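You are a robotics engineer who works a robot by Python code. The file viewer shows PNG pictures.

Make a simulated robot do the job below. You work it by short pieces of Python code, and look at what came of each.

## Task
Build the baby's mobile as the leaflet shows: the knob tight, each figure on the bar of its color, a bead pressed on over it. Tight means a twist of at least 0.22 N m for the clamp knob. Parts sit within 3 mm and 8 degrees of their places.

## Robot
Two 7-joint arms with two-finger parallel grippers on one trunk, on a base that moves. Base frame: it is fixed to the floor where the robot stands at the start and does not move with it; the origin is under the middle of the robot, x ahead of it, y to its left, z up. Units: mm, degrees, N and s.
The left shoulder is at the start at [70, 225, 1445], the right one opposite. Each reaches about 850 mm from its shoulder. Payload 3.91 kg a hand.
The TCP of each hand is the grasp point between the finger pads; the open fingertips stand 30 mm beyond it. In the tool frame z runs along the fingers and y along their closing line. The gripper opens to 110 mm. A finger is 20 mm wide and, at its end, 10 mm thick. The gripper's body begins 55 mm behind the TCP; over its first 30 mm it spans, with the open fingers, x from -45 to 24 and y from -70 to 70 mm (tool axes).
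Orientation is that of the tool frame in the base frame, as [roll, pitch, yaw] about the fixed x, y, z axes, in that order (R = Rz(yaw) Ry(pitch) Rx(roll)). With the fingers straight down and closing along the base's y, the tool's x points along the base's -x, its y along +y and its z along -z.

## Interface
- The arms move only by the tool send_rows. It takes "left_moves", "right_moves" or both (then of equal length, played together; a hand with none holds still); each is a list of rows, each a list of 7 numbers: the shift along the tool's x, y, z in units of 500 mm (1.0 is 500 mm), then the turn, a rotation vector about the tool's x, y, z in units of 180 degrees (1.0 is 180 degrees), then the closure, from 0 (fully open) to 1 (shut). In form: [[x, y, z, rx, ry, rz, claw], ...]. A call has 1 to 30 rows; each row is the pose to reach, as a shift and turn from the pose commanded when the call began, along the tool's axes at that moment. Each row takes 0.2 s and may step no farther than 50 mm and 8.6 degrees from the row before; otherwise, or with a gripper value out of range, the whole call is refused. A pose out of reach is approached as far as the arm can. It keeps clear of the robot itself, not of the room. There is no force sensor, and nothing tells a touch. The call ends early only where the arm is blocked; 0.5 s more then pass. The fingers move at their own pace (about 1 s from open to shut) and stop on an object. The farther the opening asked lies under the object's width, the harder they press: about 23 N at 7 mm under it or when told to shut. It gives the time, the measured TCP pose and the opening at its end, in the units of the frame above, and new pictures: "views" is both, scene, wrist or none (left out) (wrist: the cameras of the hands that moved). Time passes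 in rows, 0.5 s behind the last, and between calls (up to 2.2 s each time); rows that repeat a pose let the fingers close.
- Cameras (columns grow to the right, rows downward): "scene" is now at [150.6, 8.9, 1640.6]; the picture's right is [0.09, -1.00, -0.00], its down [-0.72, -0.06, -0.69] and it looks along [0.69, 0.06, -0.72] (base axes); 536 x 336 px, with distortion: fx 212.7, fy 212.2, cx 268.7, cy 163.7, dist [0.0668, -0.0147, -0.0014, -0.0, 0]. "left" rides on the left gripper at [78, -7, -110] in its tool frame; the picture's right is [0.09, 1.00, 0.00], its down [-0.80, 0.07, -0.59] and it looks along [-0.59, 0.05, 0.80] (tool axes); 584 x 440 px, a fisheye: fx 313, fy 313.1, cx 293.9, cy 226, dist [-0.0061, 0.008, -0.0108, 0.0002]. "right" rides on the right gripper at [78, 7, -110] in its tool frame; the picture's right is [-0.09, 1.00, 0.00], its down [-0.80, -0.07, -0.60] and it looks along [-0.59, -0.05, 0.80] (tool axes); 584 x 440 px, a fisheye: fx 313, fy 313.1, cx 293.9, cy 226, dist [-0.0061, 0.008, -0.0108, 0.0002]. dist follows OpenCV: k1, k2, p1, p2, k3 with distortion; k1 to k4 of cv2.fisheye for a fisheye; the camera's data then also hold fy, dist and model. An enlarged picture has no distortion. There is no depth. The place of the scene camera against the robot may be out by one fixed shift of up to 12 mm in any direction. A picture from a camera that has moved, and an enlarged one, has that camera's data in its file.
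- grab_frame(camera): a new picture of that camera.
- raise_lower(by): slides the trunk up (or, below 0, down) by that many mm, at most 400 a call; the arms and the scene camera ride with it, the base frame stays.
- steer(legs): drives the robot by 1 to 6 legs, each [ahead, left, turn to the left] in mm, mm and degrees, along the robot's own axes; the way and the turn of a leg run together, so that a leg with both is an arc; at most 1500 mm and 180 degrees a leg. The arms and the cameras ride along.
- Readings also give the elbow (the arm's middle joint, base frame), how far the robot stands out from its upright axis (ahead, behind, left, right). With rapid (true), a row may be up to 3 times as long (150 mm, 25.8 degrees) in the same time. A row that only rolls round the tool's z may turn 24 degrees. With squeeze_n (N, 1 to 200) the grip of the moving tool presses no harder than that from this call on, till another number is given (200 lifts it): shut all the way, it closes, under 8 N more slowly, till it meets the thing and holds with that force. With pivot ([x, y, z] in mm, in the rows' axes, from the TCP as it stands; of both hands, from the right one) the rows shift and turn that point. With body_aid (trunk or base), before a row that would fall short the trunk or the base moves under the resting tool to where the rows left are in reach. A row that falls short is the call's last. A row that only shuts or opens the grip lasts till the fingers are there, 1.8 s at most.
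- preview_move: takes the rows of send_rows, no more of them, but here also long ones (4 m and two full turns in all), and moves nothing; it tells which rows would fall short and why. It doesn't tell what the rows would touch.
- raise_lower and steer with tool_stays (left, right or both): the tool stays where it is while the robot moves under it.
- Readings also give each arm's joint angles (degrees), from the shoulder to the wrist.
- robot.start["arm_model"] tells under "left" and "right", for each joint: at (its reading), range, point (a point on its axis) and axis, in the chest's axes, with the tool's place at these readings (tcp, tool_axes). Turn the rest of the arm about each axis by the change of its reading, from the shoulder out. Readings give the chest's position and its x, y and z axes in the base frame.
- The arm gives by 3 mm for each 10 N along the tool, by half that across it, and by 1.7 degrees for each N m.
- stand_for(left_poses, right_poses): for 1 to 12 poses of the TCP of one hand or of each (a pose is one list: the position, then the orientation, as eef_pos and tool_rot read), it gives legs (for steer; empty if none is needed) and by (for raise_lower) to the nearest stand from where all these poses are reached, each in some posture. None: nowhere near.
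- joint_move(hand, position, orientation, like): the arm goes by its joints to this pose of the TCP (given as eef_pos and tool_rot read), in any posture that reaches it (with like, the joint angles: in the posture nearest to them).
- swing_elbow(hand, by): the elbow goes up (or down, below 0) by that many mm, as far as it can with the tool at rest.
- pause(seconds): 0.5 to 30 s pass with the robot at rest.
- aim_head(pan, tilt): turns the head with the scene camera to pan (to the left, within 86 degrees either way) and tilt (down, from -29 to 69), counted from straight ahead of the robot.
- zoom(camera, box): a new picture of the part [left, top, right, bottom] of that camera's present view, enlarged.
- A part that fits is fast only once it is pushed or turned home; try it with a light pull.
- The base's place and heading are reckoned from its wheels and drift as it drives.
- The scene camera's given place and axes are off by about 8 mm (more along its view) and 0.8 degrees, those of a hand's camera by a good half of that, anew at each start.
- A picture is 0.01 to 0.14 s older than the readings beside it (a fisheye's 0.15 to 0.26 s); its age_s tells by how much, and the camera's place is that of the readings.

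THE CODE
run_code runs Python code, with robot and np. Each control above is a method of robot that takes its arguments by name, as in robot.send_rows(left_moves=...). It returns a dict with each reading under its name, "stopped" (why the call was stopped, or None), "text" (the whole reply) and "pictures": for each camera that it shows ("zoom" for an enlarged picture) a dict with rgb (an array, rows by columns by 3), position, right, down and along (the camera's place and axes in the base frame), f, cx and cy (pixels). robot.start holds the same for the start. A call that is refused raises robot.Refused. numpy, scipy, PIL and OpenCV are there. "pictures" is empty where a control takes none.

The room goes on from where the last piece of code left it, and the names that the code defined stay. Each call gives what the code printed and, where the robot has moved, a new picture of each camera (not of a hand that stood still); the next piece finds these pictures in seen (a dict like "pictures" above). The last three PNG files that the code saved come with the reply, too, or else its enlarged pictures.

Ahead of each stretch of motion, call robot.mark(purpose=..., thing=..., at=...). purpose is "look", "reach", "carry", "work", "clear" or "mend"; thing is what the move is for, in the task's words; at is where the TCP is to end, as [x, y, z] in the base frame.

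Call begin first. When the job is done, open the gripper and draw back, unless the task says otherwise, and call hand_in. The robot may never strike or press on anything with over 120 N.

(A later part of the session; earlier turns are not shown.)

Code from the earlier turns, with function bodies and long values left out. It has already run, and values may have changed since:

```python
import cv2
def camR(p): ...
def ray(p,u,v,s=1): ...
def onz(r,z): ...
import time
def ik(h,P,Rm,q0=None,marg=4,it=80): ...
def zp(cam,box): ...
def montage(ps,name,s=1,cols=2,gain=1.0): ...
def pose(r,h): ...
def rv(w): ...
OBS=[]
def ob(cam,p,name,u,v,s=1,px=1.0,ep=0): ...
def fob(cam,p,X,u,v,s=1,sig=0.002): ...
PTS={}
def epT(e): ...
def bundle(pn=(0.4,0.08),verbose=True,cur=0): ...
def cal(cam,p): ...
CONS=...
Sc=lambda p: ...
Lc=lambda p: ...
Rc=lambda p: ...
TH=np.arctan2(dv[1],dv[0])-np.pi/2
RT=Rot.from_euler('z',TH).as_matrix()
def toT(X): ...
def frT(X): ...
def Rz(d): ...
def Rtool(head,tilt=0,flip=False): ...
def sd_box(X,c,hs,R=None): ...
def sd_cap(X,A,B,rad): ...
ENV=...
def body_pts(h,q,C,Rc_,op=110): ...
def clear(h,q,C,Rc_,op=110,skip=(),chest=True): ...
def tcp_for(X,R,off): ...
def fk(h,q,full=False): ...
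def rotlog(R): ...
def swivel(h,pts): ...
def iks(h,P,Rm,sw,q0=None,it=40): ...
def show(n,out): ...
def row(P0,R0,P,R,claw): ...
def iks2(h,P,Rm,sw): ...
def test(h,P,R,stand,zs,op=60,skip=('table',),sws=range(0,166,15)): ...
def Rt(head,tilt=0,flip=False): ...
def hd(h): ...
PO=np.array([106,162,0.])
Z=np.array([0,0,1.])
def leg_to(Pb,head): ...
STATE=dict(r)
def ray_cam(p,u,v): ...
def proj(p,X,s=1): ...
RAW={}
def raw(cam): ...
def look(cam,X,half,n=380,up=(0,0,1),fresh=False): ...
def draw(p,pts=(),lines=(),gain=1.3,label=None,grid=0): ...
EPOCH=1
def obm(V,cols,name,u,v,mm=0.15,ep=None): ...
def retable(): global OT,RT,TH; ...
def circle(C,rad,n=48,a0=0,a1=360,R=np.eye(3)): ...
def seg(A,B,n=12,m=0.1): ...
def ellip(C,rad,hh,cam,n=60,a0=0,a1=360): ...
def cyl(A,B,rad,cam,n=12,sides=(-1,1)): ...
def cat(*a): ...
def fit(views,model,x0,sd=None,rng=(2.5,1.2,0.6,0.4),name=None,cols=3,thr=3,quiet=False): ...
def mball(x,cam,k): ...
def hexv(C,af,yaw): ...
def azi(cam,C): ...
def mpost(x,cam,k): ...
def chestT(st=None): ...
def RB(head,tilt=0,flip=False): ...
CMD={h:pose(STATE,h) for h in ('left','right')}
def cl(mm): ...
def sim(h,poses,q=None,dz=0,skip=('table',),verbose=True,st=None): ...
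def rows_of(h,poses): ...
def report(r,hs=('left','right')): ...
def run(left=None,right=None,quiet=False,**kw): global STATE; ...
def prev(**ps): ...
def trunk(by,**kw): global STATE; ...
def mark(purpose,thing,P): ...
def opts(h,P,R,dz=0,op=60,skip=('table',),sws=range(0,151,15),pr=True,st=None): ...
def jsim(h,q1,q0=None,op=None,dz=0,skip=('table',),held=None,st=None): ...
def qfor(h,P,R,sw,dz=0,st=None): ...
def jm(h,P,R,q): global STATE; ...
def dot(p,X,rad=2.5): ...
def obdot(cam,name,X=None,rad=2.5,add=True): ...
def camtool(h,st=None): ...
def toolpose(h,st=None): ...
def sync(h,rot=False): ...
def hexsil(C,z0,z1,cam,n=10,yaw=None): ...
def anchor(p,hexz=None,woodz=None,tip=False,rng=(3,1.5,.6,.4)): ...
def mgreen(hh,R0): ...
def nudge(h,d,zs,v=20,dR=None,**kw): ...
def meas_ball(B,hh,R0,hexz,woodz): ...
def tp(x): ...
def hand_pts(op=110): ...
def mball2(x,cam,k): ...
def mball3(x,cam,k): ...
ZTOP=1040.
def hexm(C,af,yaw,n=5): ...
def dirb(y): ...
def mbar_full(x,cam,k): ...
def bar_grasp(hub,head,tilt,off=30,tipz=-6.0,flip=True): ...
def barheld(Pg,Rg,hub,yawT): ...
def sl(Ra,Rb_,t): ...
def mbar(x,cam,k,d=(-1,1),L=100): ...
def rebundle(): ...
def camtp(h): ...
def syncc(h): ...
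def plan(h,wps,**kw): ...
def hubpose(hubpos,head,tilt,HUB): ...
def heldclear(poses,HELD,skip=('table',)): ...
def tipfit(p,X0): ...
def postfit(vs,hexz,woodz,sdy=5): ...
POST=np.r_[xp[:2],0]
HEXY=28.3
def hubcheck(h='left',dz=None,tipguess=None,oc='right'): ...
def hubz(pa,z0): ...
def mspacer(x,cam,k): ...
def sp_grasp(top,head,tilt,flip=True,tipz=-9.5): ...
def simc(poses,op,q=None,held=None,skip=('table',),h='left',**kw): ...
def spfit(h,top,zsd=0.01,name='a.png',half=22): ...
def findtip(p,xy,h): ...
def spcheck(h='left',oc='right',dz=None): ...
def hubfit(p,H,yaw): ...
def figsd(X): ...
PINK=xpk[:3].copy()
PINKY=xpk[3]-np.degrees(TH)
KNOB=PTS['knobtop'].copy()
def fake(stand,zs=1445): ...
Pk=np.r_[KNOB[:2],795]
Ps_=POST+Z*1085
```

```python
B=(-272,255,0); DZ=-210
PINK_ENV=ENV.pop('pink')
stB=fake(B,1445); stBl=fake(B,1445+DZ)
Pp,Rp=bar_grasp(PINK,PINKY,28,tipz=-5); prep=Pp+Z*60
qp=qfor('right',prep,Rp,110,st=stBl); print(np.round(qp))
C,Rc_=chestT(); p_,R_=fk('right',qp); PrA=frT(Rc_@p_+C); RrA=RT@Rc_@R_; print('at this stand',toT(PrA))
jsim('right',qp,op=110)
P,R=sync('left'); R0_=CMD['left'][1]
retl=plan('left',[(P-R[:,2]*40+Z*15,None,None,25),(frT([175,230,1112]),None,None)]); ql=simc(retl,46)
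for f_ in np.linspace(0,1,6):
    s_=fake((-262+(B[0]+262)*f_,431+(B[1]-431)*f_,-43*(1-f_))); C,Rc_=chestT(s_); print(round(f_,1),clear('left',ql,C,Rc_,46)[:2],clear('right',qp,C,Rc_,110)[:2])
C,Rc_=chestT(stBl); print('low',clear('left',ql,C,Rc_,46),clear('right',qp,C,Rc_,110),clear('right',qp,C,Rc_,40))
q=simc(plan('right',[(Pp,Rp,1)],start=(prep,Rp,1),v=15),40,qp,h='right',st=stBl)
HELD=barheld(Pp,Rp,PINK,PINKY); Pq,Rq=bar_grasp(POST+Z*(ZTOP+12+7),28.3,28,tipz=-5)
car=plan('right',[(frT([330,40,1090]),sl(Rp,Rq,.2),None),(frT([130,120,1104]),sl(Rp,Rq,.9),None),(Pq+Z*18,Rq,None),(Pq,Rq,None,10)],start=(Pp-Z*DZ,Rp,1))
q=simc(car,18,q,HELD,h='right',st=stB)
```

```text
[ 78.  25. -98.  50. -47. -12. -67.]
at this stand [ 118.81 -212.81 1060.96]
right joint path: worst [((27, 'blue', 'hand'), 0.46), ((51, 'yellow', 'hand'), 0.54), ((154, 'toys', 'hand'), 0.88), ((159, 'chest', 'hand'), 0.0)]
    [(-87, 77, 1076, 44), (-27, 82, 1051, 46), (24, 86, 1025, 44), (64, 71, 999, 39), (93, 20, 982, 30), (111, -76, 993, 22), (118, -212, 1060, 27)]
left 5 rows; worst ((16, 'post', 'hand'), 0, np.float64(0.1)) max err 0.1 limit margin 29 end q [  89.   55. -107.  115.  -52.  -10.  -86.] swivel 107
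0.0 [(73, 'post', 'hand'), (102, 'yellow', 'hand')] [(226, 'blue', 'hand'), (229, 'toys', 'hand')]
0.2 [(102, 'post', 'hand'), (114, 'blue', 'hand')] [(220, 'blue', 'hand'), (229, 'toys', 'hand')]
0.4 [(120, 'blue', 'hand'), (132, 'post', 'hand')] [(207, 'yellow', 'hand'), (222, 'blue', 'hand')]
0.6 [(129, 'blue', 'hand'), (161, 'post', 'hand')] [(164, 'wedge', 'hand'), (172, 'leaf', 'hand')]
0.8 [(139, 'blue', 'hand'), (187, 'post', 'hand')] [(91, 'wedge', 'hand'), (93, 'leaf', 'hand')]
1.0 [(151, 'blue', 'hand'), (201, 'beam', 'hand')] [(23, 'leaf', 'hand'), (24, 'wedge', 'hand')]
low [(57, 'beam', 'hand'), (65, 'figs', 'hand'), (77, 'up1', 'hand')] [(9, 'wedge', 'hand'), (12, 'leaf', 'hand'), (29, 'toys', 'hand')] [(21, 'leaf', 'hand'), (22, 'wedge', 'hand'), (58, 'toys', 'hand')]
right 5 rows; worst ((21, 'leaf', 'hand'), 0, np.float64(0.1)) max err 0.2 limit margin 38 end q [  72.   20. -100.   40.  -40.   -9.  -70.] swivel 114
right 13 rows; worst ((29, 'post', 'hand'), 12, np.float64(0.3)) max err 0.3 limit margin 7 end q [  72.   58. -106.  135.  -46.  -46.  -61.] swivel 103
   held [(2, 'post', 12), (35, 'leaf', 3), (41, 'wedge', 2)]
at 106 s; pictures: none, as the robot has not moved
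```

```python
C,Rc_=chestT(); Pr,Rr=sync('right')
for xr,yr,zr in ((430,-430,1090),(480,-400,1120),(520,-380,1120)):
    Pw=frT(np.r_[(Rc_@np.array([xr,yr,0])+C)[:2],zr]); Rw=RB(-15,40)
    retr=plan('right',[(Pw,Rw,cl(45))]); qr=simc(retr,45,h='right')
    print([clear('right',qr,*chestT(fake((-262+(B[0]+262)*f_,431+(B[1]-431)*f_,-43*(1-f_)))),45)[0] for f_ in (0,.5,1)])
    tgt=Pp+Z*(70-DZ)+RT@[-10,-25,0]
    jsim('right',qfor('right',tgt,Rp,110,st=stB),qr,op=45,st=stB)
```

```text
right 8 rows; worst ((159, 'yellow', 'hand'), 0, np.float64(0.0)) max err 0.0 limit margin 19 end q [-26.  50.  31. 103. -63.  -9.  45.] swivel 41
[(269, 'chest', 'fore'), (259, 'toys', 'hand'), (213, 'blue', 'hand')]
right joint path: worst [((38, 'yellow', 'hand'), 0.5), ((51, 'wedge', 'hand'), 0.96), ((59, 'leaf', 'hand'), 0.92), ((97, 'blue', 'hand'), 0.42)]
    [(159, -175, 1091, 40), (205, -86, 1048, 43), (246, 7, 1024, 44), (276, 81, 1012, 41), (308, 112, 1005, 33), (357, 88, 1016, 25), (429, 8, 1073, 28)]
right 8 rows; worst ((158, 'yellow', 'hand'), 0, np.float64(0.0)) max err 0.0 limit margin 18 end q [-12.  53.  20. 102. -66. -13.  52.] swivel 42
[(277, 'chest', 'fore'), (256, 'blue', 'hand'), (220, 'blue', 'hand')]
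right joint path: worst [((48, 'wedge', 'hand'), 0.92), ((60, 'leaf', 'hand'), 0.92), ((67, 'yellow', 'hand'), 0.58), ((144, 'blue', 'hand'), 0.29)]
    [(208, -145, 1121, 40), (245, -68, 1081, 41), (275, 10, 1053, 41), (299, 70, 1034, 37), (325, 95, 1023, 31), (367, 74, 1028, 25), (429, 8, 1073, 28)]
right 8 rows; worst ((158, 'yellow', 'hand'), 0, np.float64(0.0)) max err 0.0 limit margin 17 end q [  1.  51.   9.  97. -66. -18.  53.] swivel 41
[(269, 'chest', 'fore'), (247, 'blue', 'hand'), (213, 'yellow', 'hand')]
right joint path: worst [((45, 'wedge', 'hand'), 0.92), ((59, 'leaf', 'hand'), 0.92), ((86, 'yellow', 'hand'), 0.54), ((194, 'blue', 'hand'), 0.12)]
    [(248, -125, 1121, 40), (279, -49, 1088, 40), (302, 19, 1063, 38), (321, 68, 1045, 34), (343, 86, 1033, 29), (378, 65, 1037, 25), (429, 8, 1073, 28)]
at 106 s; pictures: none, as the robot has not moved
```

```python
def B2A(P,R):
    Cb,Rb_=chestT(stB); Ca,Ra=chestT(); M=Ra@Rb_.T
    return frT(M@(toT(P)-Cb)+Ca),RT@M@RT.T@R
tgt=Pp+Z*(70-DZ)+RT@[-25,-75,0]
Pw,Rw=B2A(tgt,Rp); print(toT(Pw))
retr=plan('right',[(frT([-70,-60,1090]),sl(CMD['right'][1],Rw,.3),cl(40)),(Pw,Rw,None)],w=8.3); qr=simc(retr,40,h='right'); prev(right=retr)
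print([clear('right',qr,*chestT(fake((-262+(B[0]+262)*f_,431+(B[1]-431)*f_,-43*(1-f_)))),40)[0] for f_ in (0,.5,1)],clear('right',qr,*chestT(stBl),40))
q=simc(plan('right',[(Pp+Z*55,Rp,1),(Pp,Rp,1)],start=(tgt+Z*DZ,Rp,1),v=25),40,qr,h='right',st=stBl); print(clear('right',q,*chestT(stBl),40,('table',)))
q=simc(car,18,q,HELD,h='right',st=stB)
```

```text
[  49.54 -250.9  1071.  ]
right 17 rows; worst ((153, 'yellow', 'hand'), 0, np.float64(0.0)) max err 0.2 limit margin 2 end q [ 58.  36. -57.  58. -54. -30. -93.] swivel 73
every row is in reach
[(239, 'toys', 'hand'), (238, 'yellow', 'hand'), (124, 'leaf', 'hand')] [(29, 'toys', 'hand'), (74, 'table', 'hand'), (100, 'leaf', 'hand')]
right 7 rows; worst ((22, 'leaf', 'hand'), 4, np.float64(0.0)) max err 0.2 limit margin 30 end q [ 58.  20. -63.  38. -42. -29. -99.] swivel 80
[(22, 'wedge', 'hand'), (24, 'leaf', 'hand'), (38, 'toys', 'hand')]
right 13 rows; worst ((29, 'post', 'hand'), 12, np.float64(0.1)) max err 0.2 limit margin 8 end q [ 31.  58. -63. 135. -58. -52. -73.] swivel 81
   held [(2, 'post', 12), (35, 'leaf', 3), (41, 'wedge', 2)]
at 106 s; pictures: scene
```

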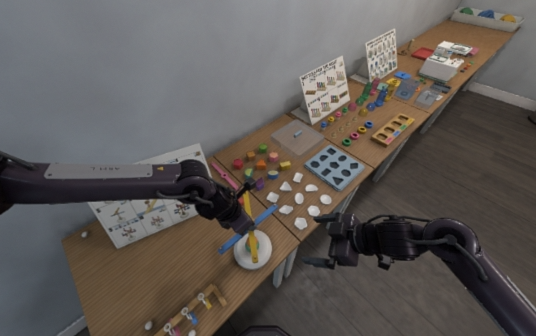

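```python
tgt=Pp+Z*(85-DZ)+RT@[-25,-70,0]; Pw,Rw=B2A(tgt,Rp)
retr=plan('right',[(frT([-70,-60,1095]),sl(CMD['right'][1],Rw,.3),cl(40)),(Pw,Rw,None)],w=8.3)
mark('reach','pink bar',Pp)
r=run(left=retl,right=retr)
def drive(stand):
    global STATE,EPOCH
    old=dict(STATE); lg=leg_to(frT([stand[0],stand[1],0]),np.degrees(TH)+stand[2]); print('leg',lg)
    r=robot.steer(legs=[lg]); STATE=dict(r); RAW.clear(); EPOCH+=1
    a0,a1=old['robot x, y, heading'],r['robot x, y, heading']; M=Rz(a1[2]-a0[2])
    for h in CMD: CMD[h]=(M@(CMD[h][0]-[a0[0],a0[1],0])+[a1[0],a1[1],0],M@CMD[h][1])
    report(r); print('stand',toT([a1[0],a1[1],0])[:2],a1[2]-np.degrees(TH)); return r
if not r['stopped']:
    C,Rc_=chestT(); print([clear(h,STATE[h+'_joint angles'],C,Rc_,46)[0] for h in CMD])
    r=drive(B)
```

```text
t 110.1 stopped None chest z 1444.5
  left T [ 176.39  229.42 1111.1 ] err [ 1.46  0.35 -0.9 ] [ 0.03  0.34 -0.15] open 45.5 q [  89.   55. -106.  116.  -53.  -10.  -86.] sw 107
  right T [  53.24 -248.62 1087.6 ] err [ 1.02 -0.94  1.6 ] [ 0.03 -0.18  0.23] open 40.3 q [ 66.  40. -71.  62. -55. -24. -82.] sw 83
[(79, 'post', 'hand'), (255, 'toys', 'hand')]
leg [54.05104874364885, -174.56725010756887, 42.942414491204]
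t 112.6 stopped None chest z 1443.6
  left T [ 185.97  400.66 1111.8 ] err [ 4.45 -5.37 -0.2 ] [-0.15  0.15 -0.32] open 45.5 q [  89.   55. -106.  116.  -53.  -10.  -86.] sw 107
  right T [ 426.5   -31.23 1088.4 ] err [ 5.86 -6.43  2.4 ] [ 0.07 -0.29 -0.17] open 40.3 q [ 66.  40. -70.  62. -55. -24. -82.] sw 83
stand [-268.81  256.32] 0.5575855087960022
at 113 s; pictures: scene, right, left
```

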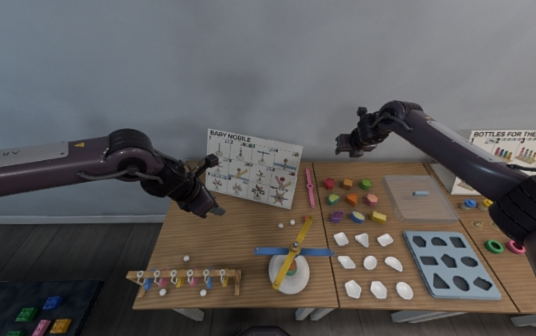

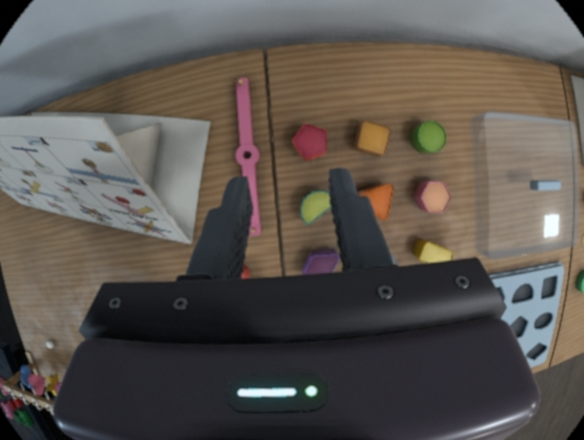

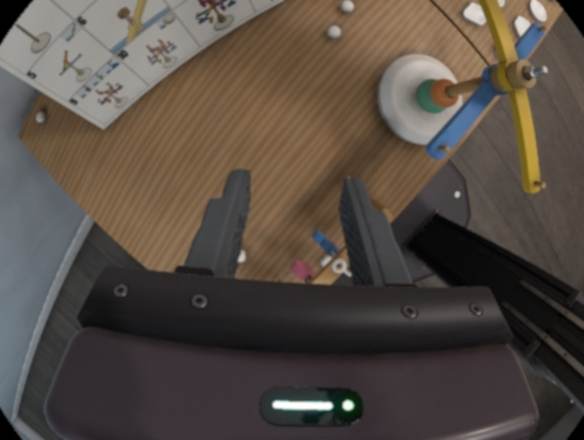

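```python
def obdots(lst,shift=np.zeros(3),rad=4,half=14,add=True,name='a.png'):
    ims=[]
    for c_,n in lst:
        X=PTS[n]+shift; p=look(c_,X,half,n=280); u,v,s=dot(p,X,rad)
        im=draw(p,[X],label=f'{c_} {n} {s:.0f}'); cv2.circle(im,(int(round(u)),int(round(v))),9,(0,255,0),1); ims.append(im)
        print(c_,n,onz(ray(cal(c_,p),u,v),X[2])-PTS[n],round(s))
        if add and s>15: ob(c_,p,n,u,v,ep=EPOCH); OBS[-1]['sig']=0.15/(p['f']*p['mm'])
    montage(ims,name,cols=4)
lst=[('scene','beadA'),('scene','beadB'),('scene','beadC'),('scene','beadD'),('scene','beadE'),('left','beadD'),('left','beadE'),('left','beadF')]
obdots(lst,rad=8,half=20,add=False)
```

```text
scene beadA [-3.88  2.83  0.  ] 119
scene beadB [-5.2   1.87  0.  ] 107
scene beadC [-5.43  2.88  0.  ] 104
scene beadD [-2.72  6.79  0.  ] 78
scene beadE [-2.4   7.24  0.  ] 83
left beadD [-3.83 -0.57  0.  ] 15
left beadE [-4.88 -0.03  0.  ] 13
left beadF [-5.59 -6.97  0.  ] 14
at 113 s; pictures: a.png
```

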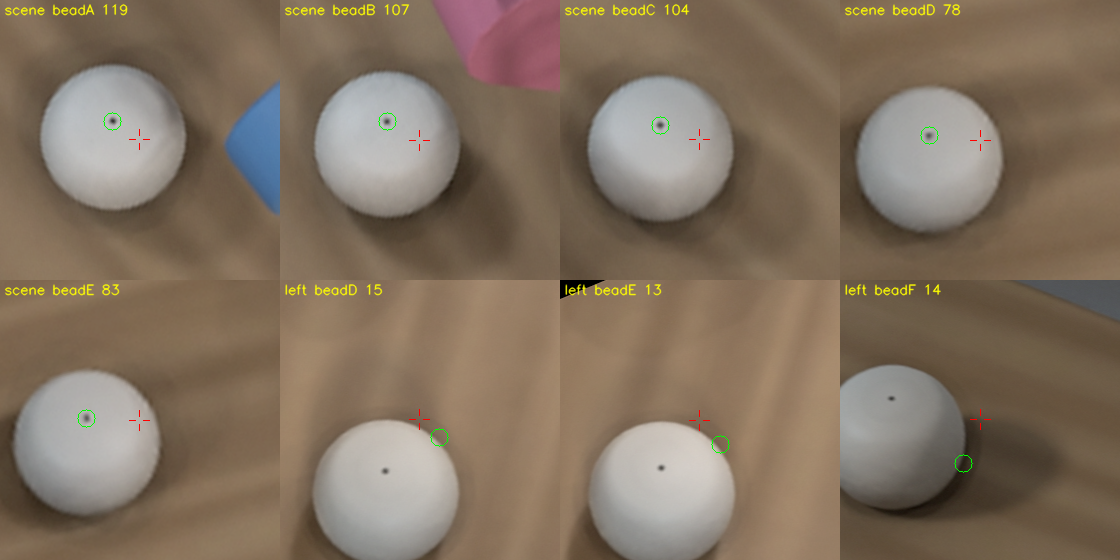

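```python
TK={'POST':toT(POST),'PINK':toT(PINK),'KNOB':toT(KNOB)}
obdots(lst[:5],rad=8,half=20)
t0=time.time(); rebundle(); print(time.time()-t0)
POST=frT(TK['POST']); PT=POST+Z*ZTOP; PINK=frT(TK['PINK']); KNOB=frT(TK['KNOB'])
obdots(lst[5:]+[('left','beadC')][:0],rad=4,name='b.png')
V=[look('scene',PT,15),look('left',PT,15),look('right',PINK,20),look('scene',PINK,20),look('scene',KNOB,20),look('scene',PTS['rp3'],15)]
montage([draw(p,[X]) for p,X in zip(V,[PT,PT,PINK,PINK,KNOB,PTS['rp3']])],'a.png',cols=3)
```

```text
scene beadA [-3.88  2.84  0.  ] 120
scene beadB [-5.21  1.87  0.  ] 107
scene beadC [-5.42  2.88  0.  ] 104
scene beadD [-2.72  6.79  0.  ] 78
scene beadE [-2.4   7.24  0.  ] 83
scene [9.65 5.22 4.34] [-0.75  0.38 -0.4 ]
left [-1.46 -2.    1.34] [0.08 0.05 0.01]
right [ 0.82 -0.75 -0.67] [0.23 0.4  0.35]
left [ 524.7  429.1 1003.8] world [-0.62 -0.37  0.06] [ 0.04  0.11 -0.07]
right [ 522.  -296.9 1098.6] world [ 0.15 -0.01 -0.01] [-0.05 -0.06 -0.02]
scene [ 389.8   -9.8 1638.1] world [ 0.01  0.01 -0.01] [-0.01 -0.    0.01]
scene [ 461.3  -57.  1636.9] world [ 0.   -0.   -0.11] [ 0.01  0.01 -0.  ]
1.7312614917755127
left beadD [-0.5   1.65  0.  ] 100
left beadE [-0.41  1.5   0.  ] 113
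left beadF [-0.48  1.91  0.  ] 71
at 113 s; pictures: b.png, a.png
```

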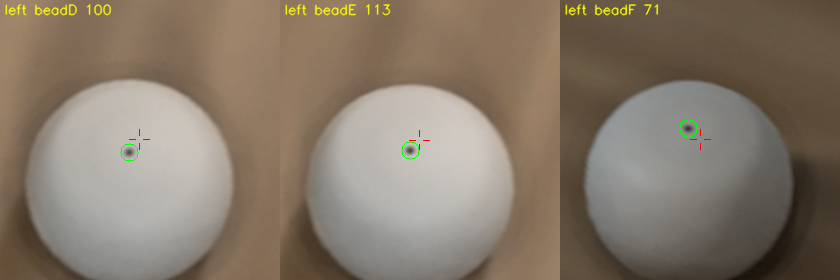

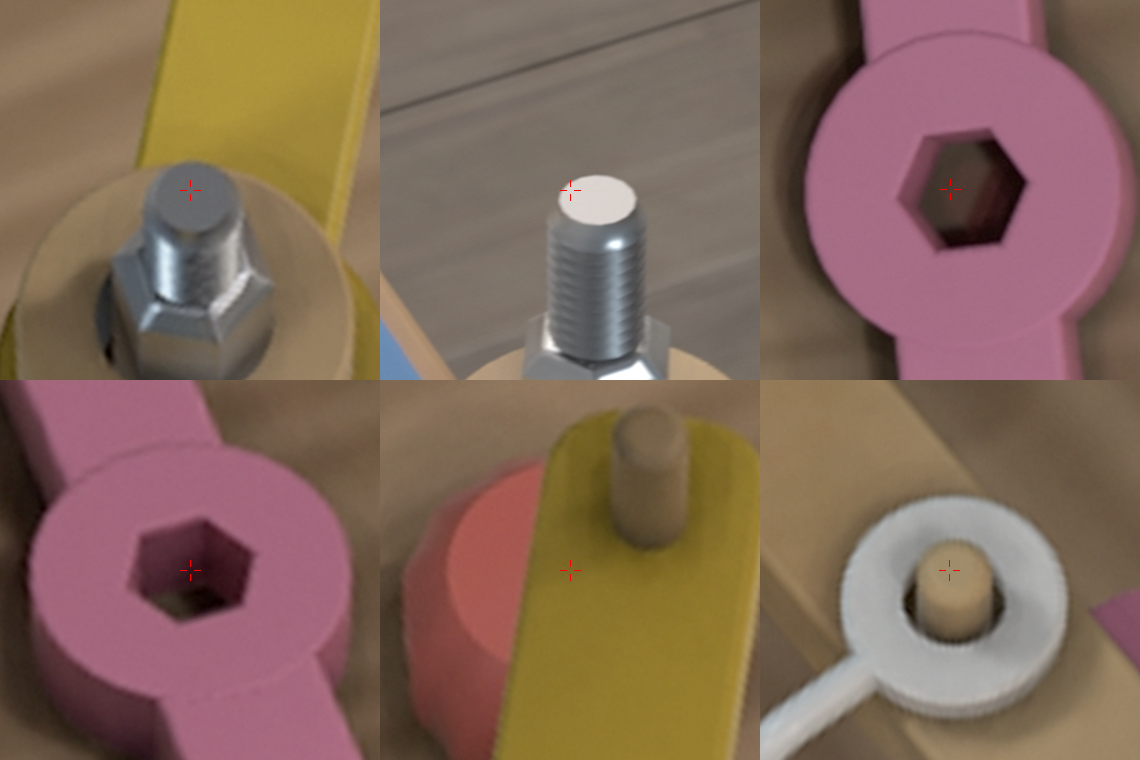

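```python
for nm,u,v in [('posttop1',192,194),('posttop1',597,199),('pinkhub',962,190),('pinkhub',191,569),('rp3',954,570)]: obm(V,3,nm,u,v,0.2)
CONS.append(lambda P:[(P['pinkhub'][2]-P['yhole'][2])/0.2,(P['posttop1'][2]-P['posttop0'][2])/0.2])
rebundle(); POST=np.r_[PTS['posttop1'][:2],0]; PT=POST+Z*ZTOP; PINK=PTS['pinkhub'].copy(); print(toT(POST),toT(PINK))
for h in CMD: sync(h)
C,Rc_=chestT()
ok=[clear(h,STATE[h+'_joint angles'],C+[0,0,DZ],Rc_,46)[:2] for h in CMD]; print(ok)
Pp,Rp=bar_grasp(PINK,PINKY,28,tipz=-5)
if min(o[0][0] for o in ok)>25:
    trunk(DZ); sync('right')
    pl=plan('right',[(Pp+Z*78,Rp,cl(38),30),(Pp+Z*50,Rp,None,20)]); simc(pl,40,h='right'); prev(right=pl+[(Pp,Rp,1)])
    run(right=pl)
    v=[look('right',PINK,25,n=560),look('right',PINK,110,n=560)]
    xp2=fit(v,lambda x,c,k:mbar(x,c,k,d=(1,)),[*PINK[:2],771.8,PINKY+np.degrees(TH)],sd=[3,3,.01,3],rng=(4,2,1,.5),name='a.png'); print(xp2[:3]-PINK,xp2[3]-np.degrees(TH))
    P,R=syncc('right'); print(P-Pp-Z*50,np.degrees(rotlog(R@Rp.T)))
```

```text
scene [8.32 5.96 3.45] [-0.69  0.45 -0.43]
left [-1.44 -2.26  1.35] [ 0.01  0.06 -0.01]
right [ 1.04 -0.7  -0.9 ] [0.23 0.33 0.32]
scene [ 389.8   -9.8 1638.1] world [ 0.01 -0.02  0.01] [-0.01 -0.01  0.01]
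scene [ 461.3  -57.  1636.9] world [-0.46  0.02 -0.26] [ 0.04  0.01 -0.  ]
left [ 653.3  238.9 1243. ] world [ 0.62 -0.44 -0.05] [-0.07  0.01 -0.01]
right [1086.7   34.5 1220.8] world [-0.11  0.4   0.08] [0.1  0.03 0.  ]
[105.32 161.18   0.  ] [483.53  32.7  771.54]
[[(60, 'beam', 'hand'), (69, 'figs', 'hand')], [(45, 'toys', 'hand'), (90, 'table', 'hand')]]
t 115.8 stopped None chest z 1234.9
  left T [187.63 393.35 902.5 ] err [ 0.91 -0.72  0.66] [-0.24  0.17 -0.35] open 45.5 q [  89.   55. -106.  116.  -53.  -10.  -86.] sw 106
  right T [420.96 -42.45 878.4 ] err [ 0.29 -1.4   0.68] [ 0.14 -0.24 -0.22] open 40.3 q [ 66.  40. -70.  62. -55. -24. -83.] sw 83
right 5 rows; worst ((22, 'leaf', 'hand'), 3, np.float64(0.0)) max err 0.2 limit margin 29 end q [ 66.  27. -73.  51. -50. -27. -83.] swivel 88
every row is in reach
t 117.2 stopped None chest z 1235.9
  right T [440.48  33.56 842.6 ] err [ 0.33  1.29 -0.42] [ 0.12 -0.16 -0.18] open 37.5 q [ 66.  27. -73.  52. -50. -27. -82.] sw 88
fit [1076.24  125.5   771.8    36.73] inliers [(44, 78, 0.04), (60, 78, 0.08)]
[ 1.02 -0.75  0.26] 0.004462308035428464
[0.98 1.05 0.1 ] [ 0.14 -0.07 -0.1 ]
at 117 s; pictures: scene, right, left, a.png
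```

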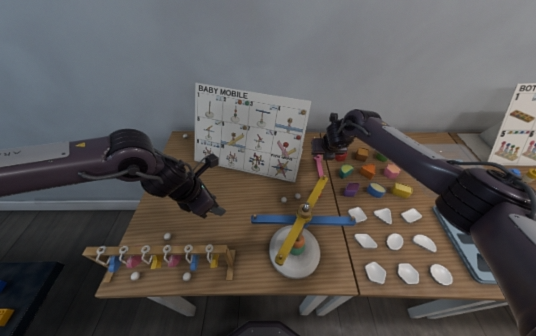

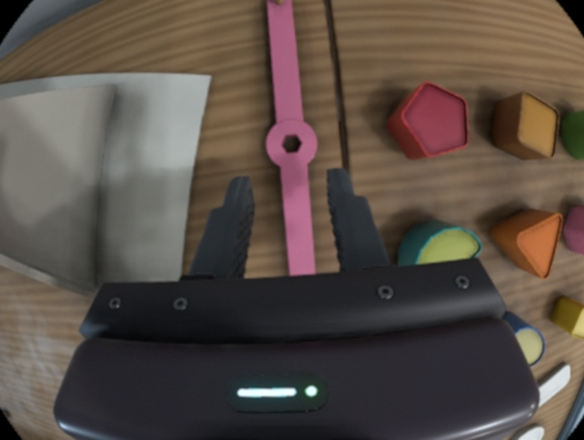

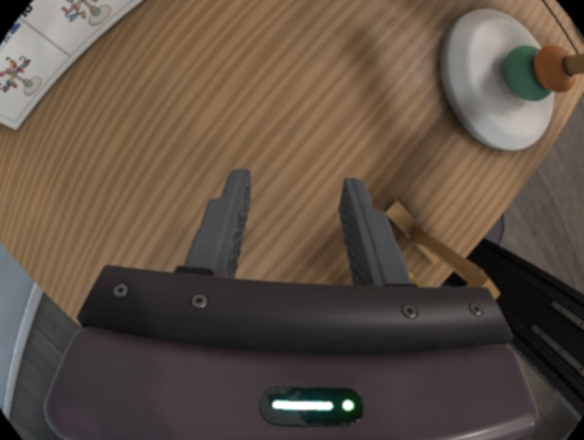

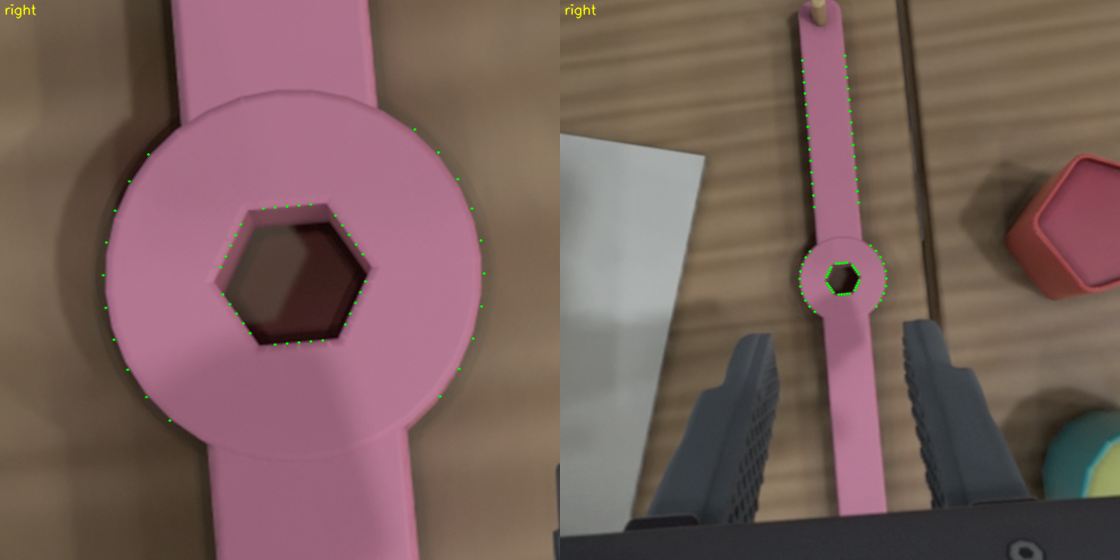

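```python
PINK=xp2[:3].copy(); Pp,_=bar_grasp(PINK,xp2[3]-np.degrees(TH),28,tipz=-4.8)
pl=plan('right',[(Pp+Z*15,None,None,20),(Pp,None,None,12)])
run(right=pl+[(Pp,pl[-1][1],1.0)],squeeze_n=200)
P,R=syncc('right'); print(P-Pp)
v=[look('right',PINK,25,n=560),look('right',PINK,110,n=560)]
xh=fit(v,lambda x,c,k:mbar(x,c,k,d=(1,)),xp2,sd=[3,3,.01,3],name='a.png'); print(xh-xp2)
HUB=R.T@(xh[:3]-P); print('hub in tool',HUB,'yaw rel',xh[3]-np.degrees(np.arctan2(R[1,2],R[0,2])))
HELD=barheld(P,R,P+R@HUB,PINKY)
if 15<STATE['right_opening']<19:
    Pq,Rq=hubpose(POST+Z*(ZTOP+12+7),HEXY,28,HUB)
    mark('carry','pink bar',Pq-Z*32)
    trunk(-DZ)
    P,R=sync('right'); sync('left')
    car=plan('right',[(frT([330,35,1090]),sl(R,Rq,.2),None),(frT([125,118,1102]),sl(R,Rq,.9),None),(Pq+Z*18,Rq,None),(Pq,Rq,None,10)])
    simc(car,18,None,HELD,h='right'); prev(right=car+plan('right',[(Pq-Z*33,Rq,1)],start=car[-1],v=12))
    Rm=RB(HEXY-120,88,True); Pm=frT(PO+hd(HEXY+60)*(118+30+45)+Z*968)
    mon=plan('left',[(frT([125,385,1020]),sl(CMD['left'][1],Rm,.8),None),(Pm,Rm,cl(44))]); simc(mon,46); prev(left=mon)
```

```text
t 119.3 stopped None chest z 1235.9
  right T [440.25  31.74 792.7 ] err [ 0.19  0.46 -0.79] [ 0.12 -0.16 -0.18] open 17.0 q [ 62.  24. -76.  45. -43. -24. -86.] sw 90
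[-0.07 -0.03 -0.94]
fit [1076.59  125.64  771.8    36.7 ] inliers [(46, 78, 0.03), (61, 78, 0.07)]
[ 0.34  0.14 -0.   -0.02]
hub in tool [29.53 -0.   39.24] yaw rel 0.1040148426989802
t 122.4 stopped None chest z 1441.6
  left T [ 188.25  394.51 1110.5 ] err [ 0.71  0.58 -1.34] [-0.21  0.27 -0.35] open 45.5 q [  89.   56. -106.  116.  -53.  -10.  -86.] sw 107
  right T [ 440.29   31.46 1001.7 ] err [ 0.45  0.29 -0.85] [-0.06  0.08  0.02] open 17.0 q [ 62.  24. -75.  46. -44. -24. -86.] sw 90
right 13 rows; worst ((30, 'post', 'hand'), 12, np.float64(0.1)) max err 0.2 limit margin 5 end q [ 46.  60. -79. 137. -54. -51. -67.] swivel 90
   held [(2, 'post', 12), (39, 'leaf', 3), (44, 'yellow', 12)]
every row is in reach
left 11 rows; worst ((31, 'beam', 'hand'), 10, np.float64(0.1)) max err 0.2 limit margin 27 end q [  41.   44. -106.   68.   22.   64. -131.] swivel 100
every row is in reach
at 122 s; pictures: scene, right, left, a.png
```

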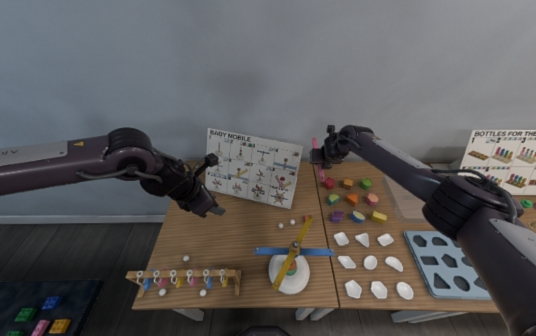

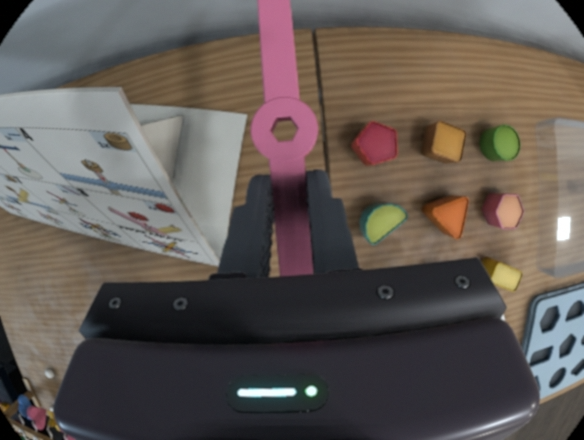

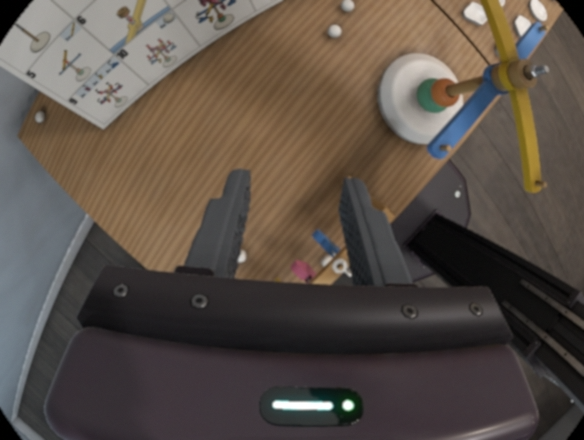

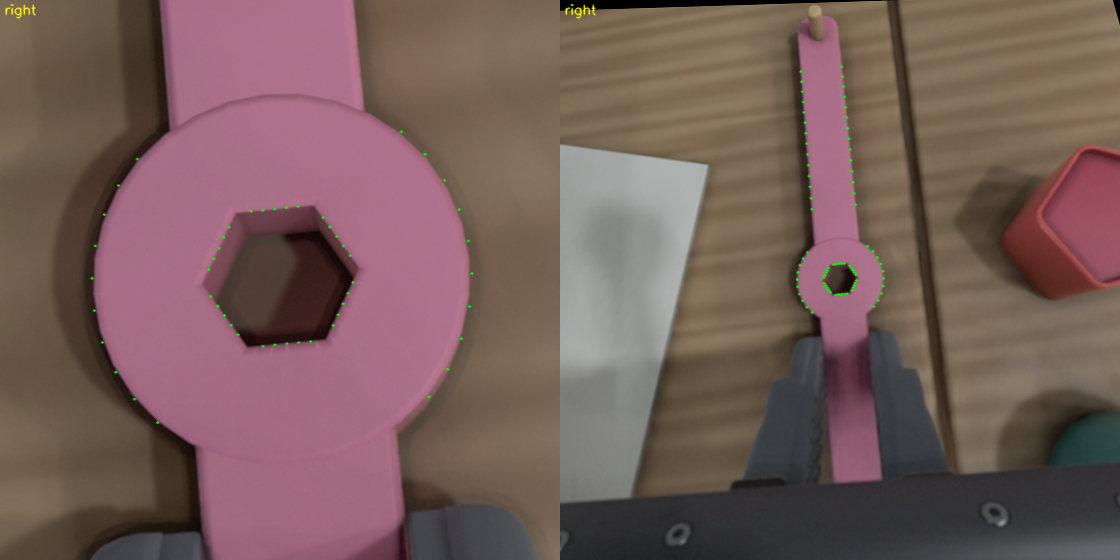

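```python
Pm=frT(PO+hd(HEXY+60)*(118+30+45)+Z*985)
mon=plan('left',[(frT([125,385,1030]),sl(CMD['left'][1],Rm,.8),None),(Pm,Rm,None)])
r=run(left=mon,right=car)
d=hubcheck('right',oc='left')
```

```text
t 126.0 stopped None chest z 1442.6
  left T [111.6  351.13 987.5 ] err [ 2.16 -3.11  2.5 ] [-0.23  0.41 -0.21] open 45.5 q [  43.   47. -106.   74.   18.   62. -133.] sw 100
  right T [  65.7  141.6 1081.6] err [-1.25  0.95  1.82] [-0.17 -0.12 -0.12] open 17.0 q [ 46.  59. -80. 137. -55. -52. -66.] sw 90
hub radius seen 16.753778557667406
hub z 1060.6811460142903 hub-tip [ 3.58 -3.61] T [ 0.71 -5.04] tip-POST [-5.55  3.95] yaw T 27.79331770078126 cam err [-2.15  0.39  1.64]
at 126 s; pictures: scene, right, left, a.png
```

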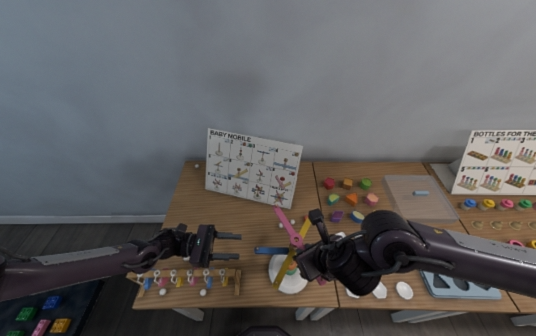

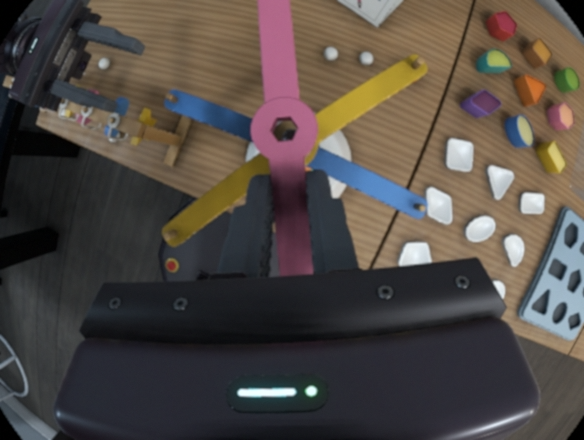

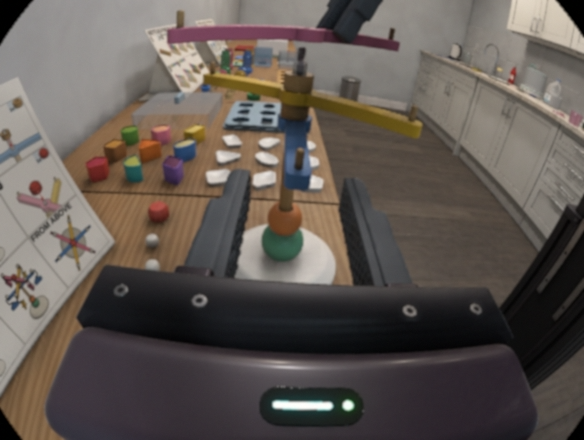

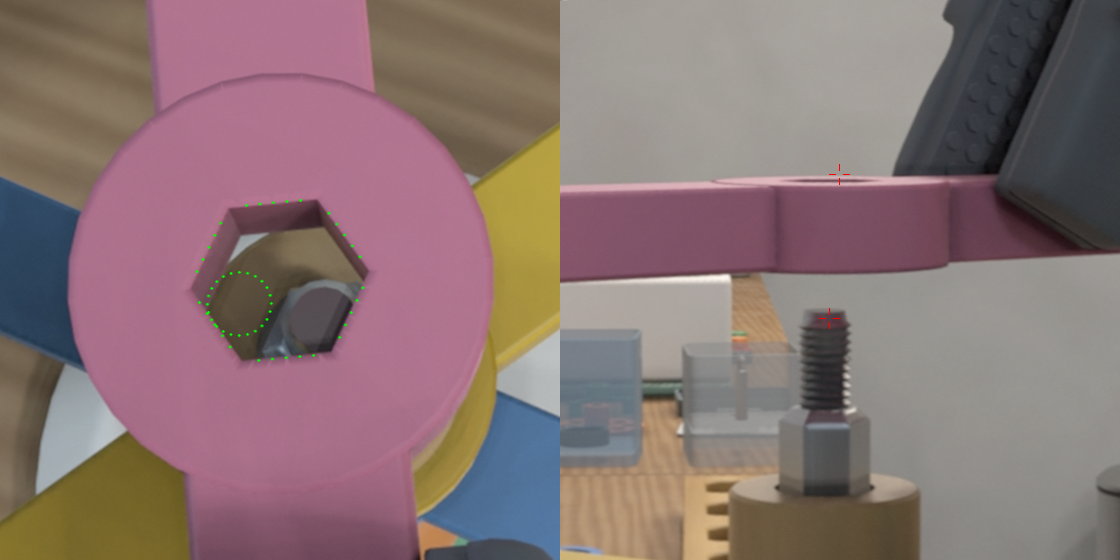

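```python
P,R=camtp('right'); H=P+R@HUB; p=look('right',H,22,n=560); H[2]=ZTOP+18.6
xh=hubfit(p,H,HEXY+np.degrees(TH)); t_=onz(ray(cal('right',p),322,319),ZTOP); d=np.r_[xh[:2]-t_[:2],0]; print(d,RT.T@d,t_-PT)
pl=nudge('right',-d,-16,v=8)
r=run(right=pl)
d=hubcheck('right',oc='left')
```

```text
hub radius seen 16.976670848232523
[-2.01  1.75  0.  ] [-0.57  2.61  0.  ] [ 0.11 -1.04  0.  ]
t 127.5 stopped None chest z 1442.6
  right T [  65.59  138.94 1063.7 ] err [-1.77  0.5  -0.08] [-0.17 -0.12 -0.02] open 17.0 q [ 44.  61. -82. 135. -46. -52. -74.] sw 89
hub radius seen 16.757086531598222
hub z 1043.1442230502032 hub-tip [ 0.37 -1.06] T [-0.34 -1.07] tip-POST [ 0.01 -0.07] yaw T 27.80524427193859 cam err [-1.82  0.7   0.17]
at 127 s; pictures: scene, right, a.png
```

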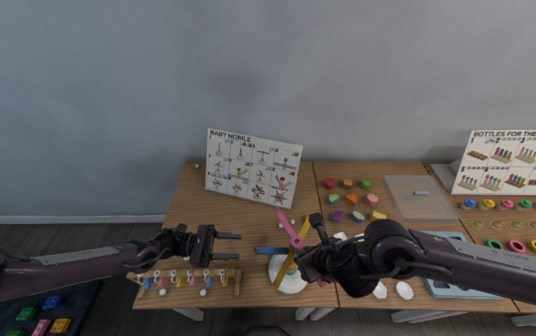

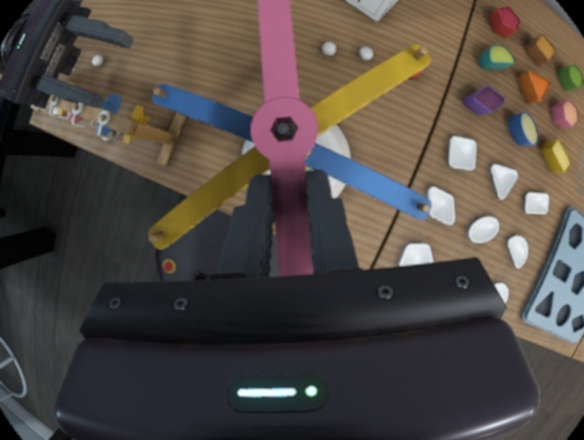

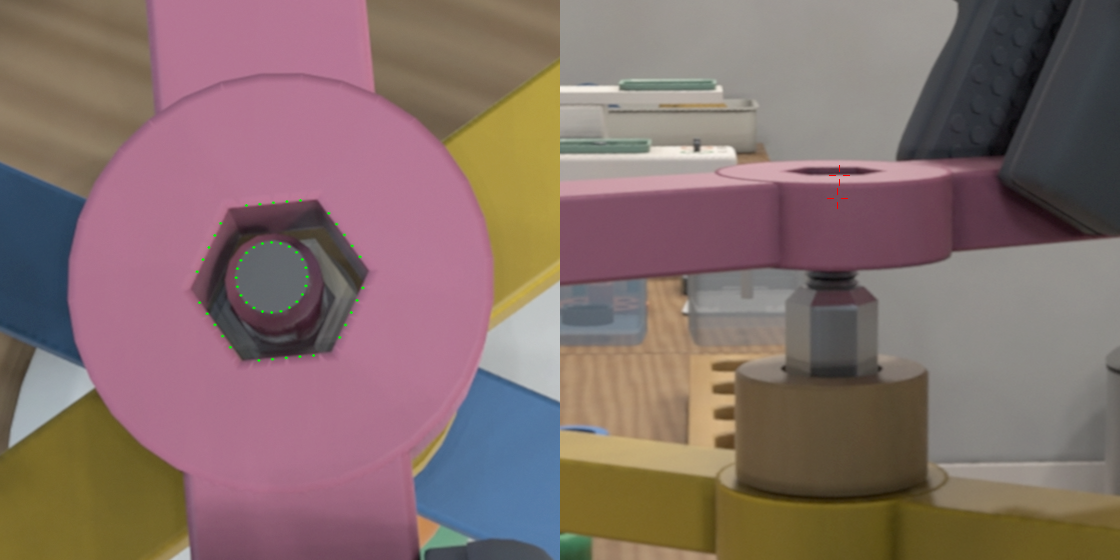

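```python
P0,R0_=CMD['right']; dd=-d*0.8
pl=plan('right',[(P0+dd-Z*2,None,None,3),(P0+dd-Z*15.5,None,None,5)])
r=run(right=pl+[(pl[-1][0],R0_,cl(44))])
ENV['pink']=PINK_ENV
v=[look('left',POST+Z*1010,45,n=560),look('right',POST+Z*1000,130,n=560)]
vk=[look('left',KNOB-Z*10,28,n=560),look('scene',KNOB-Z*10,28,n=560)]
montage([draw(p,[PT]) for p in v]+[draw(p,[KNOB]) for p in vk],'a.png')
```

```text
t 129.7 stopped None chest z 1442.6
  right T [  67.11  139.3  1047.8 ] err [-0.47  0.85 -0.48] [-0.    0.    0.08] open 44.1 q [ 43.  61. -84. 133. -39. -52. -81.] sw 89
at 130 s; pictures: scene, right, a.png
```

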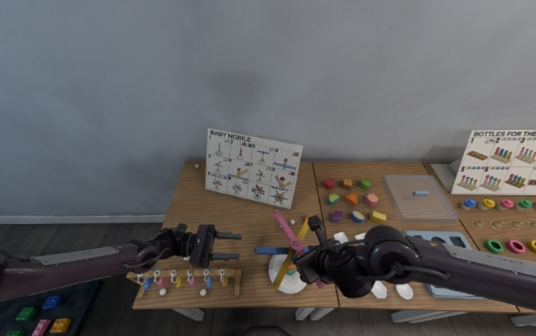

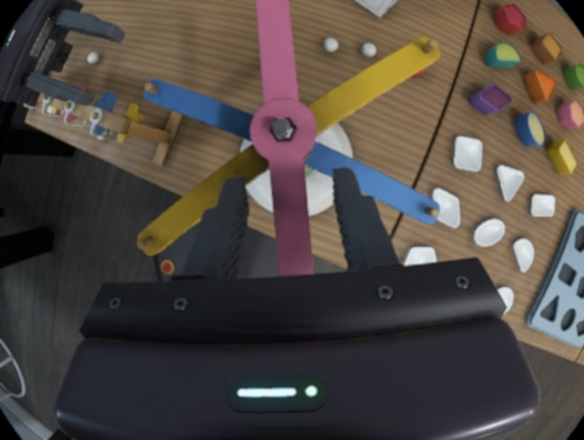

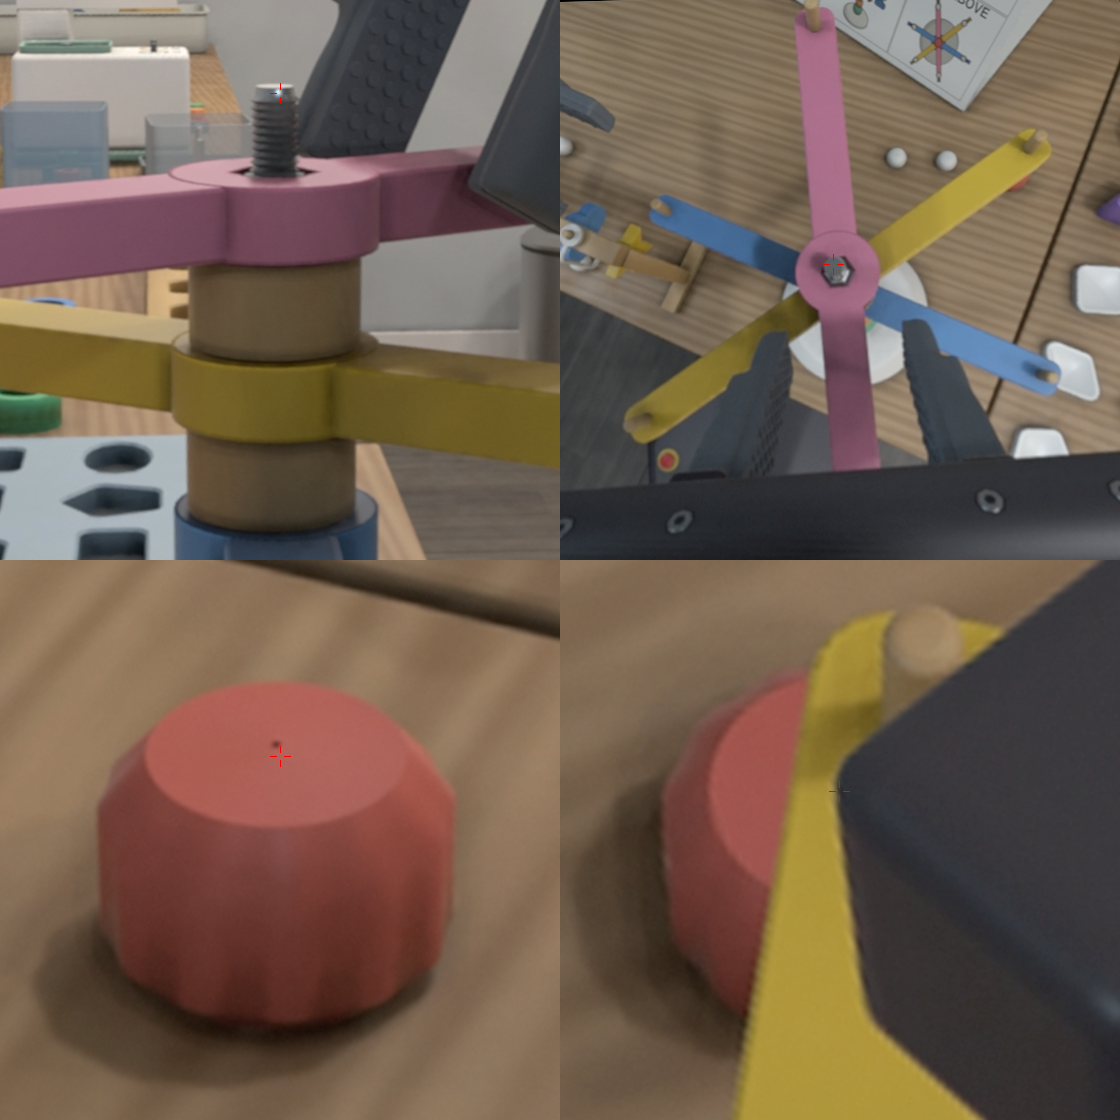

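```python
P,R=sync('right'); R0_=CMD['right'][1]; DZ=-110
KNOB=frT(TK['KNOB']); Pk=np.r_[KNOB[:2],794.]
for hk in (-110,-140,-170):
    Rk=RB(hk); print('heading',hk)
    reach=plan('right',[(P-R[:,2]*35+Z*25,None,None,25),(frT([200,85,1105]),sl(R0_,Rk,.55),cl(56)),(Pk+Z*(240)+RT@[8,-5,0],Rk,None),(Pk+Z*(50-DZ),Rk,None)])
    q=simc(reach,56,h='right'); prev(right=reach)
    q=simc(plan('right',[(Pk,Rk,1)],start=(Pk+Z*50,Rk,1),v=15),56,q,h='right',dz=DZ)
    for hq in (-16,-40):
        Rq=RB(hq); Pq=POST+Z*(ZTOP+8+34)
        car=plan('right',[(Pk+Z*230+RT@[8,-5,0],sl(Rk,Rq,.3),None),(frT([230,95,1108]),sl(Rk,Rq,.6),None),(Pq+Z*20,Rq,None),(Pq,Rq,None,10)],start=(Pk,Rk,1))
        simc(car,36,q,h='right',dz=DZ)
o=opts('right',Pq,RB(-16),dz=DZ,op=56,skip=('table','post','pink'),sws=range(105,181,15))
```

```text
heading -110
right 12 rows; worst ((19, 'pink', 'hand'), 0, np.float64(0.2)) max err 0.3 limit margin 4 end q [  65.   19.  -87.   43.  -69.  -12. -138.] swivel 108
every row is in reach
right 5 rows; worst ((55, 'yellow', 'j6'), 2, np.float64(0.1)) max err 0.2 limit margin 16 end q [  62.   11.  -90.   28.  -63.   -8. -145.] swivel 121
right 17 rows; worst ((21, 'post', 'hand'), 16, np.float64(0.0)) max err 0.2 limit margin 2 end q [ 106.   32. -104.  121.  -78.    9. -166.] swivel 128
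right 15 rows; worst ((21, 'post', 'hand'), 14, np.float64(0.0)) max err 0.1 limit margin 2 end q [ 105.   32. -104.  121.  -79.    8. -142.] swivel 127
heading -140
right 12 rows; worst ((19, 'pink', 'hand'), 0, np.float64(0.2)) max err 0.3 limit margin 3 end q [  64.   19.  -84.   43.  -70.  -14. -110.] swivel 105
every row is in reach
right 5 rows; worst ((27, 'leaf', 'cam'), 4, np.float64(0.1)) max err 0.2 limit margin 15 end q [  61.   11.  -87.   28.  -63.  -11. -117.] swivel 118
right 20 rows; worst ((21, 'post', 'hand'), 19, np.float64(0.0)) max err 0.2 limit margin 2 end q [ 107.   32. -105.  121.  -77.    9. -166.] swivel 129
right 18 rows; worst ((21, 'post', 'hand'), 17, np.float64(0.0)) max err 0.2 limit margin 2 end q [ 106.   32. -105.  121.  -78.    9. -142.] swivel 128
heading -170
right 12 rows; worst ((19, 'pink', 'hand'), 0, np.float64(0.2)) max err 0.3 limit margin 2 end q [ 63.  19. -81.  43. -70. -17. -81.] swivel 103
every row is in reach
right 5 rows; worst ((20, 'wedge', 'cam'), 1, np.float64(0.1)) max err 0.2 limit margin 14 end q [ 60.  11. -84.  27. -63. -13. -89.] swivel 116
right 23 rows; worst ((15, 'wedge', 'cam'), 0, np.float64(0.0)) max err 0.2 limit margin 2 end q [ 108.   32. -106.  121.  -77.    9. -166.] swivel 130
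right 20 rows; worst ((15, 'wedge', 'cam'), 0, np.float64(0.0)) max err 0.2 limit margin 2 end q [ 107.   32. -106.  121.  -77.    9. -142.] swivel 129
  sw 135 [ 113.   30. -112.  122.  -71.   12. -164.] marg 8 [(57, 'yellow', 'hand'), (81, 'blue', 'hand')]
  sw 150 [ 127.   24. -127.  124.  -55.   18. -160.] marg 12 [(57, 'yellow', 'hand'), (82, 'blue', 'hand')]
  sw 165 [ 139.   14. -140.  125.  -38.   22. -154.] marg 7 [(57, 'yellow', 'hand'), (82, 'blue', 'hand')]
at 130 s; pictures: scene
```

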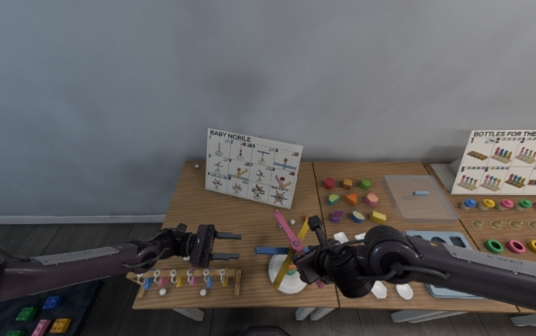

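```python
DZ=-125; Rk=RB(-110)
reach=plan('right',[(P-R[:,2]*35+Z*25,None,None,25),(frT([200,85,1105]),sl(R0_,Rk,.55),cl(56)),(Pk+Z*(240)+RT@[8,-5,0],Rk,None),(Pk+Z*(50-DZ),Rk,None)])
mark('reach','knob',Pk)
r=run(right=reach)
C,Rc_=chestT(); ok=[clear('right',STATE['right_joint angles'],C+[0,0,dz],Rc_,56)[:2] for dz in (0,DZ/2,DZ)]; print(ok)
if min(o[0][0] for o in ok)>20 and not r['stopped']:
    r=trunk(DZ,tool_stays='left')
    p=look('right',KNOB,28,n=560); u,v_,s=dot(p,KNOB,6); K=onz(ray(cal('right',p),u,v_),KNOB[2]); print(K-KNOB,s)
    montage([draw(p,[K])],'a.png'); P,R=syncc('right'); print('knob in tool',R.T@(K-P),np.degrees(rotlog(R@Rk.T)))
```

```text
t 133.1 stopped None chest z 1443.3
  right T [306.88  63.36 970.8 ] err [ 3.18 -1.21  1.8 ] [ 0.15 -0.16 -0.22] open 56.1 q [  71.   22.  -98.   52.  -67.   -5. -129.] sw 114
[[(52, 'yellow', 'hand'), (78, 'wedge', 'hand')], [(41, 'yellow', 'hand'), (67, 'wedge', 'hand')], [(56, 'yellow', 'hand'), (57, 'table', 'hand')]]
t 135.7 stopped None chest z 1320.3
  left T [112.84 352.46 987.5 ] err [ 2.36 -1.31  2.5 ] [-0.28  0.33 -0.21] open 45.5 q [  59.   63. -110.  100.   11.   53. -130.] sw 99
  right T [305.88  63.36 845.5 ] err [ 2.38 -1.81  1.5 ] [ 0.15 -0.16 -0.22] open 56.1 q [  70.   22.  -96.   51.  -68.   -6. -131.] sw 113
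[ 1.   -2.14  0.  ] 90.60001144766397
knob in tool [-0.06 -0.2  62.65] [ 0.04 -0.16 -0.26]
at 136 s; pictures: scene, right, a.png
```

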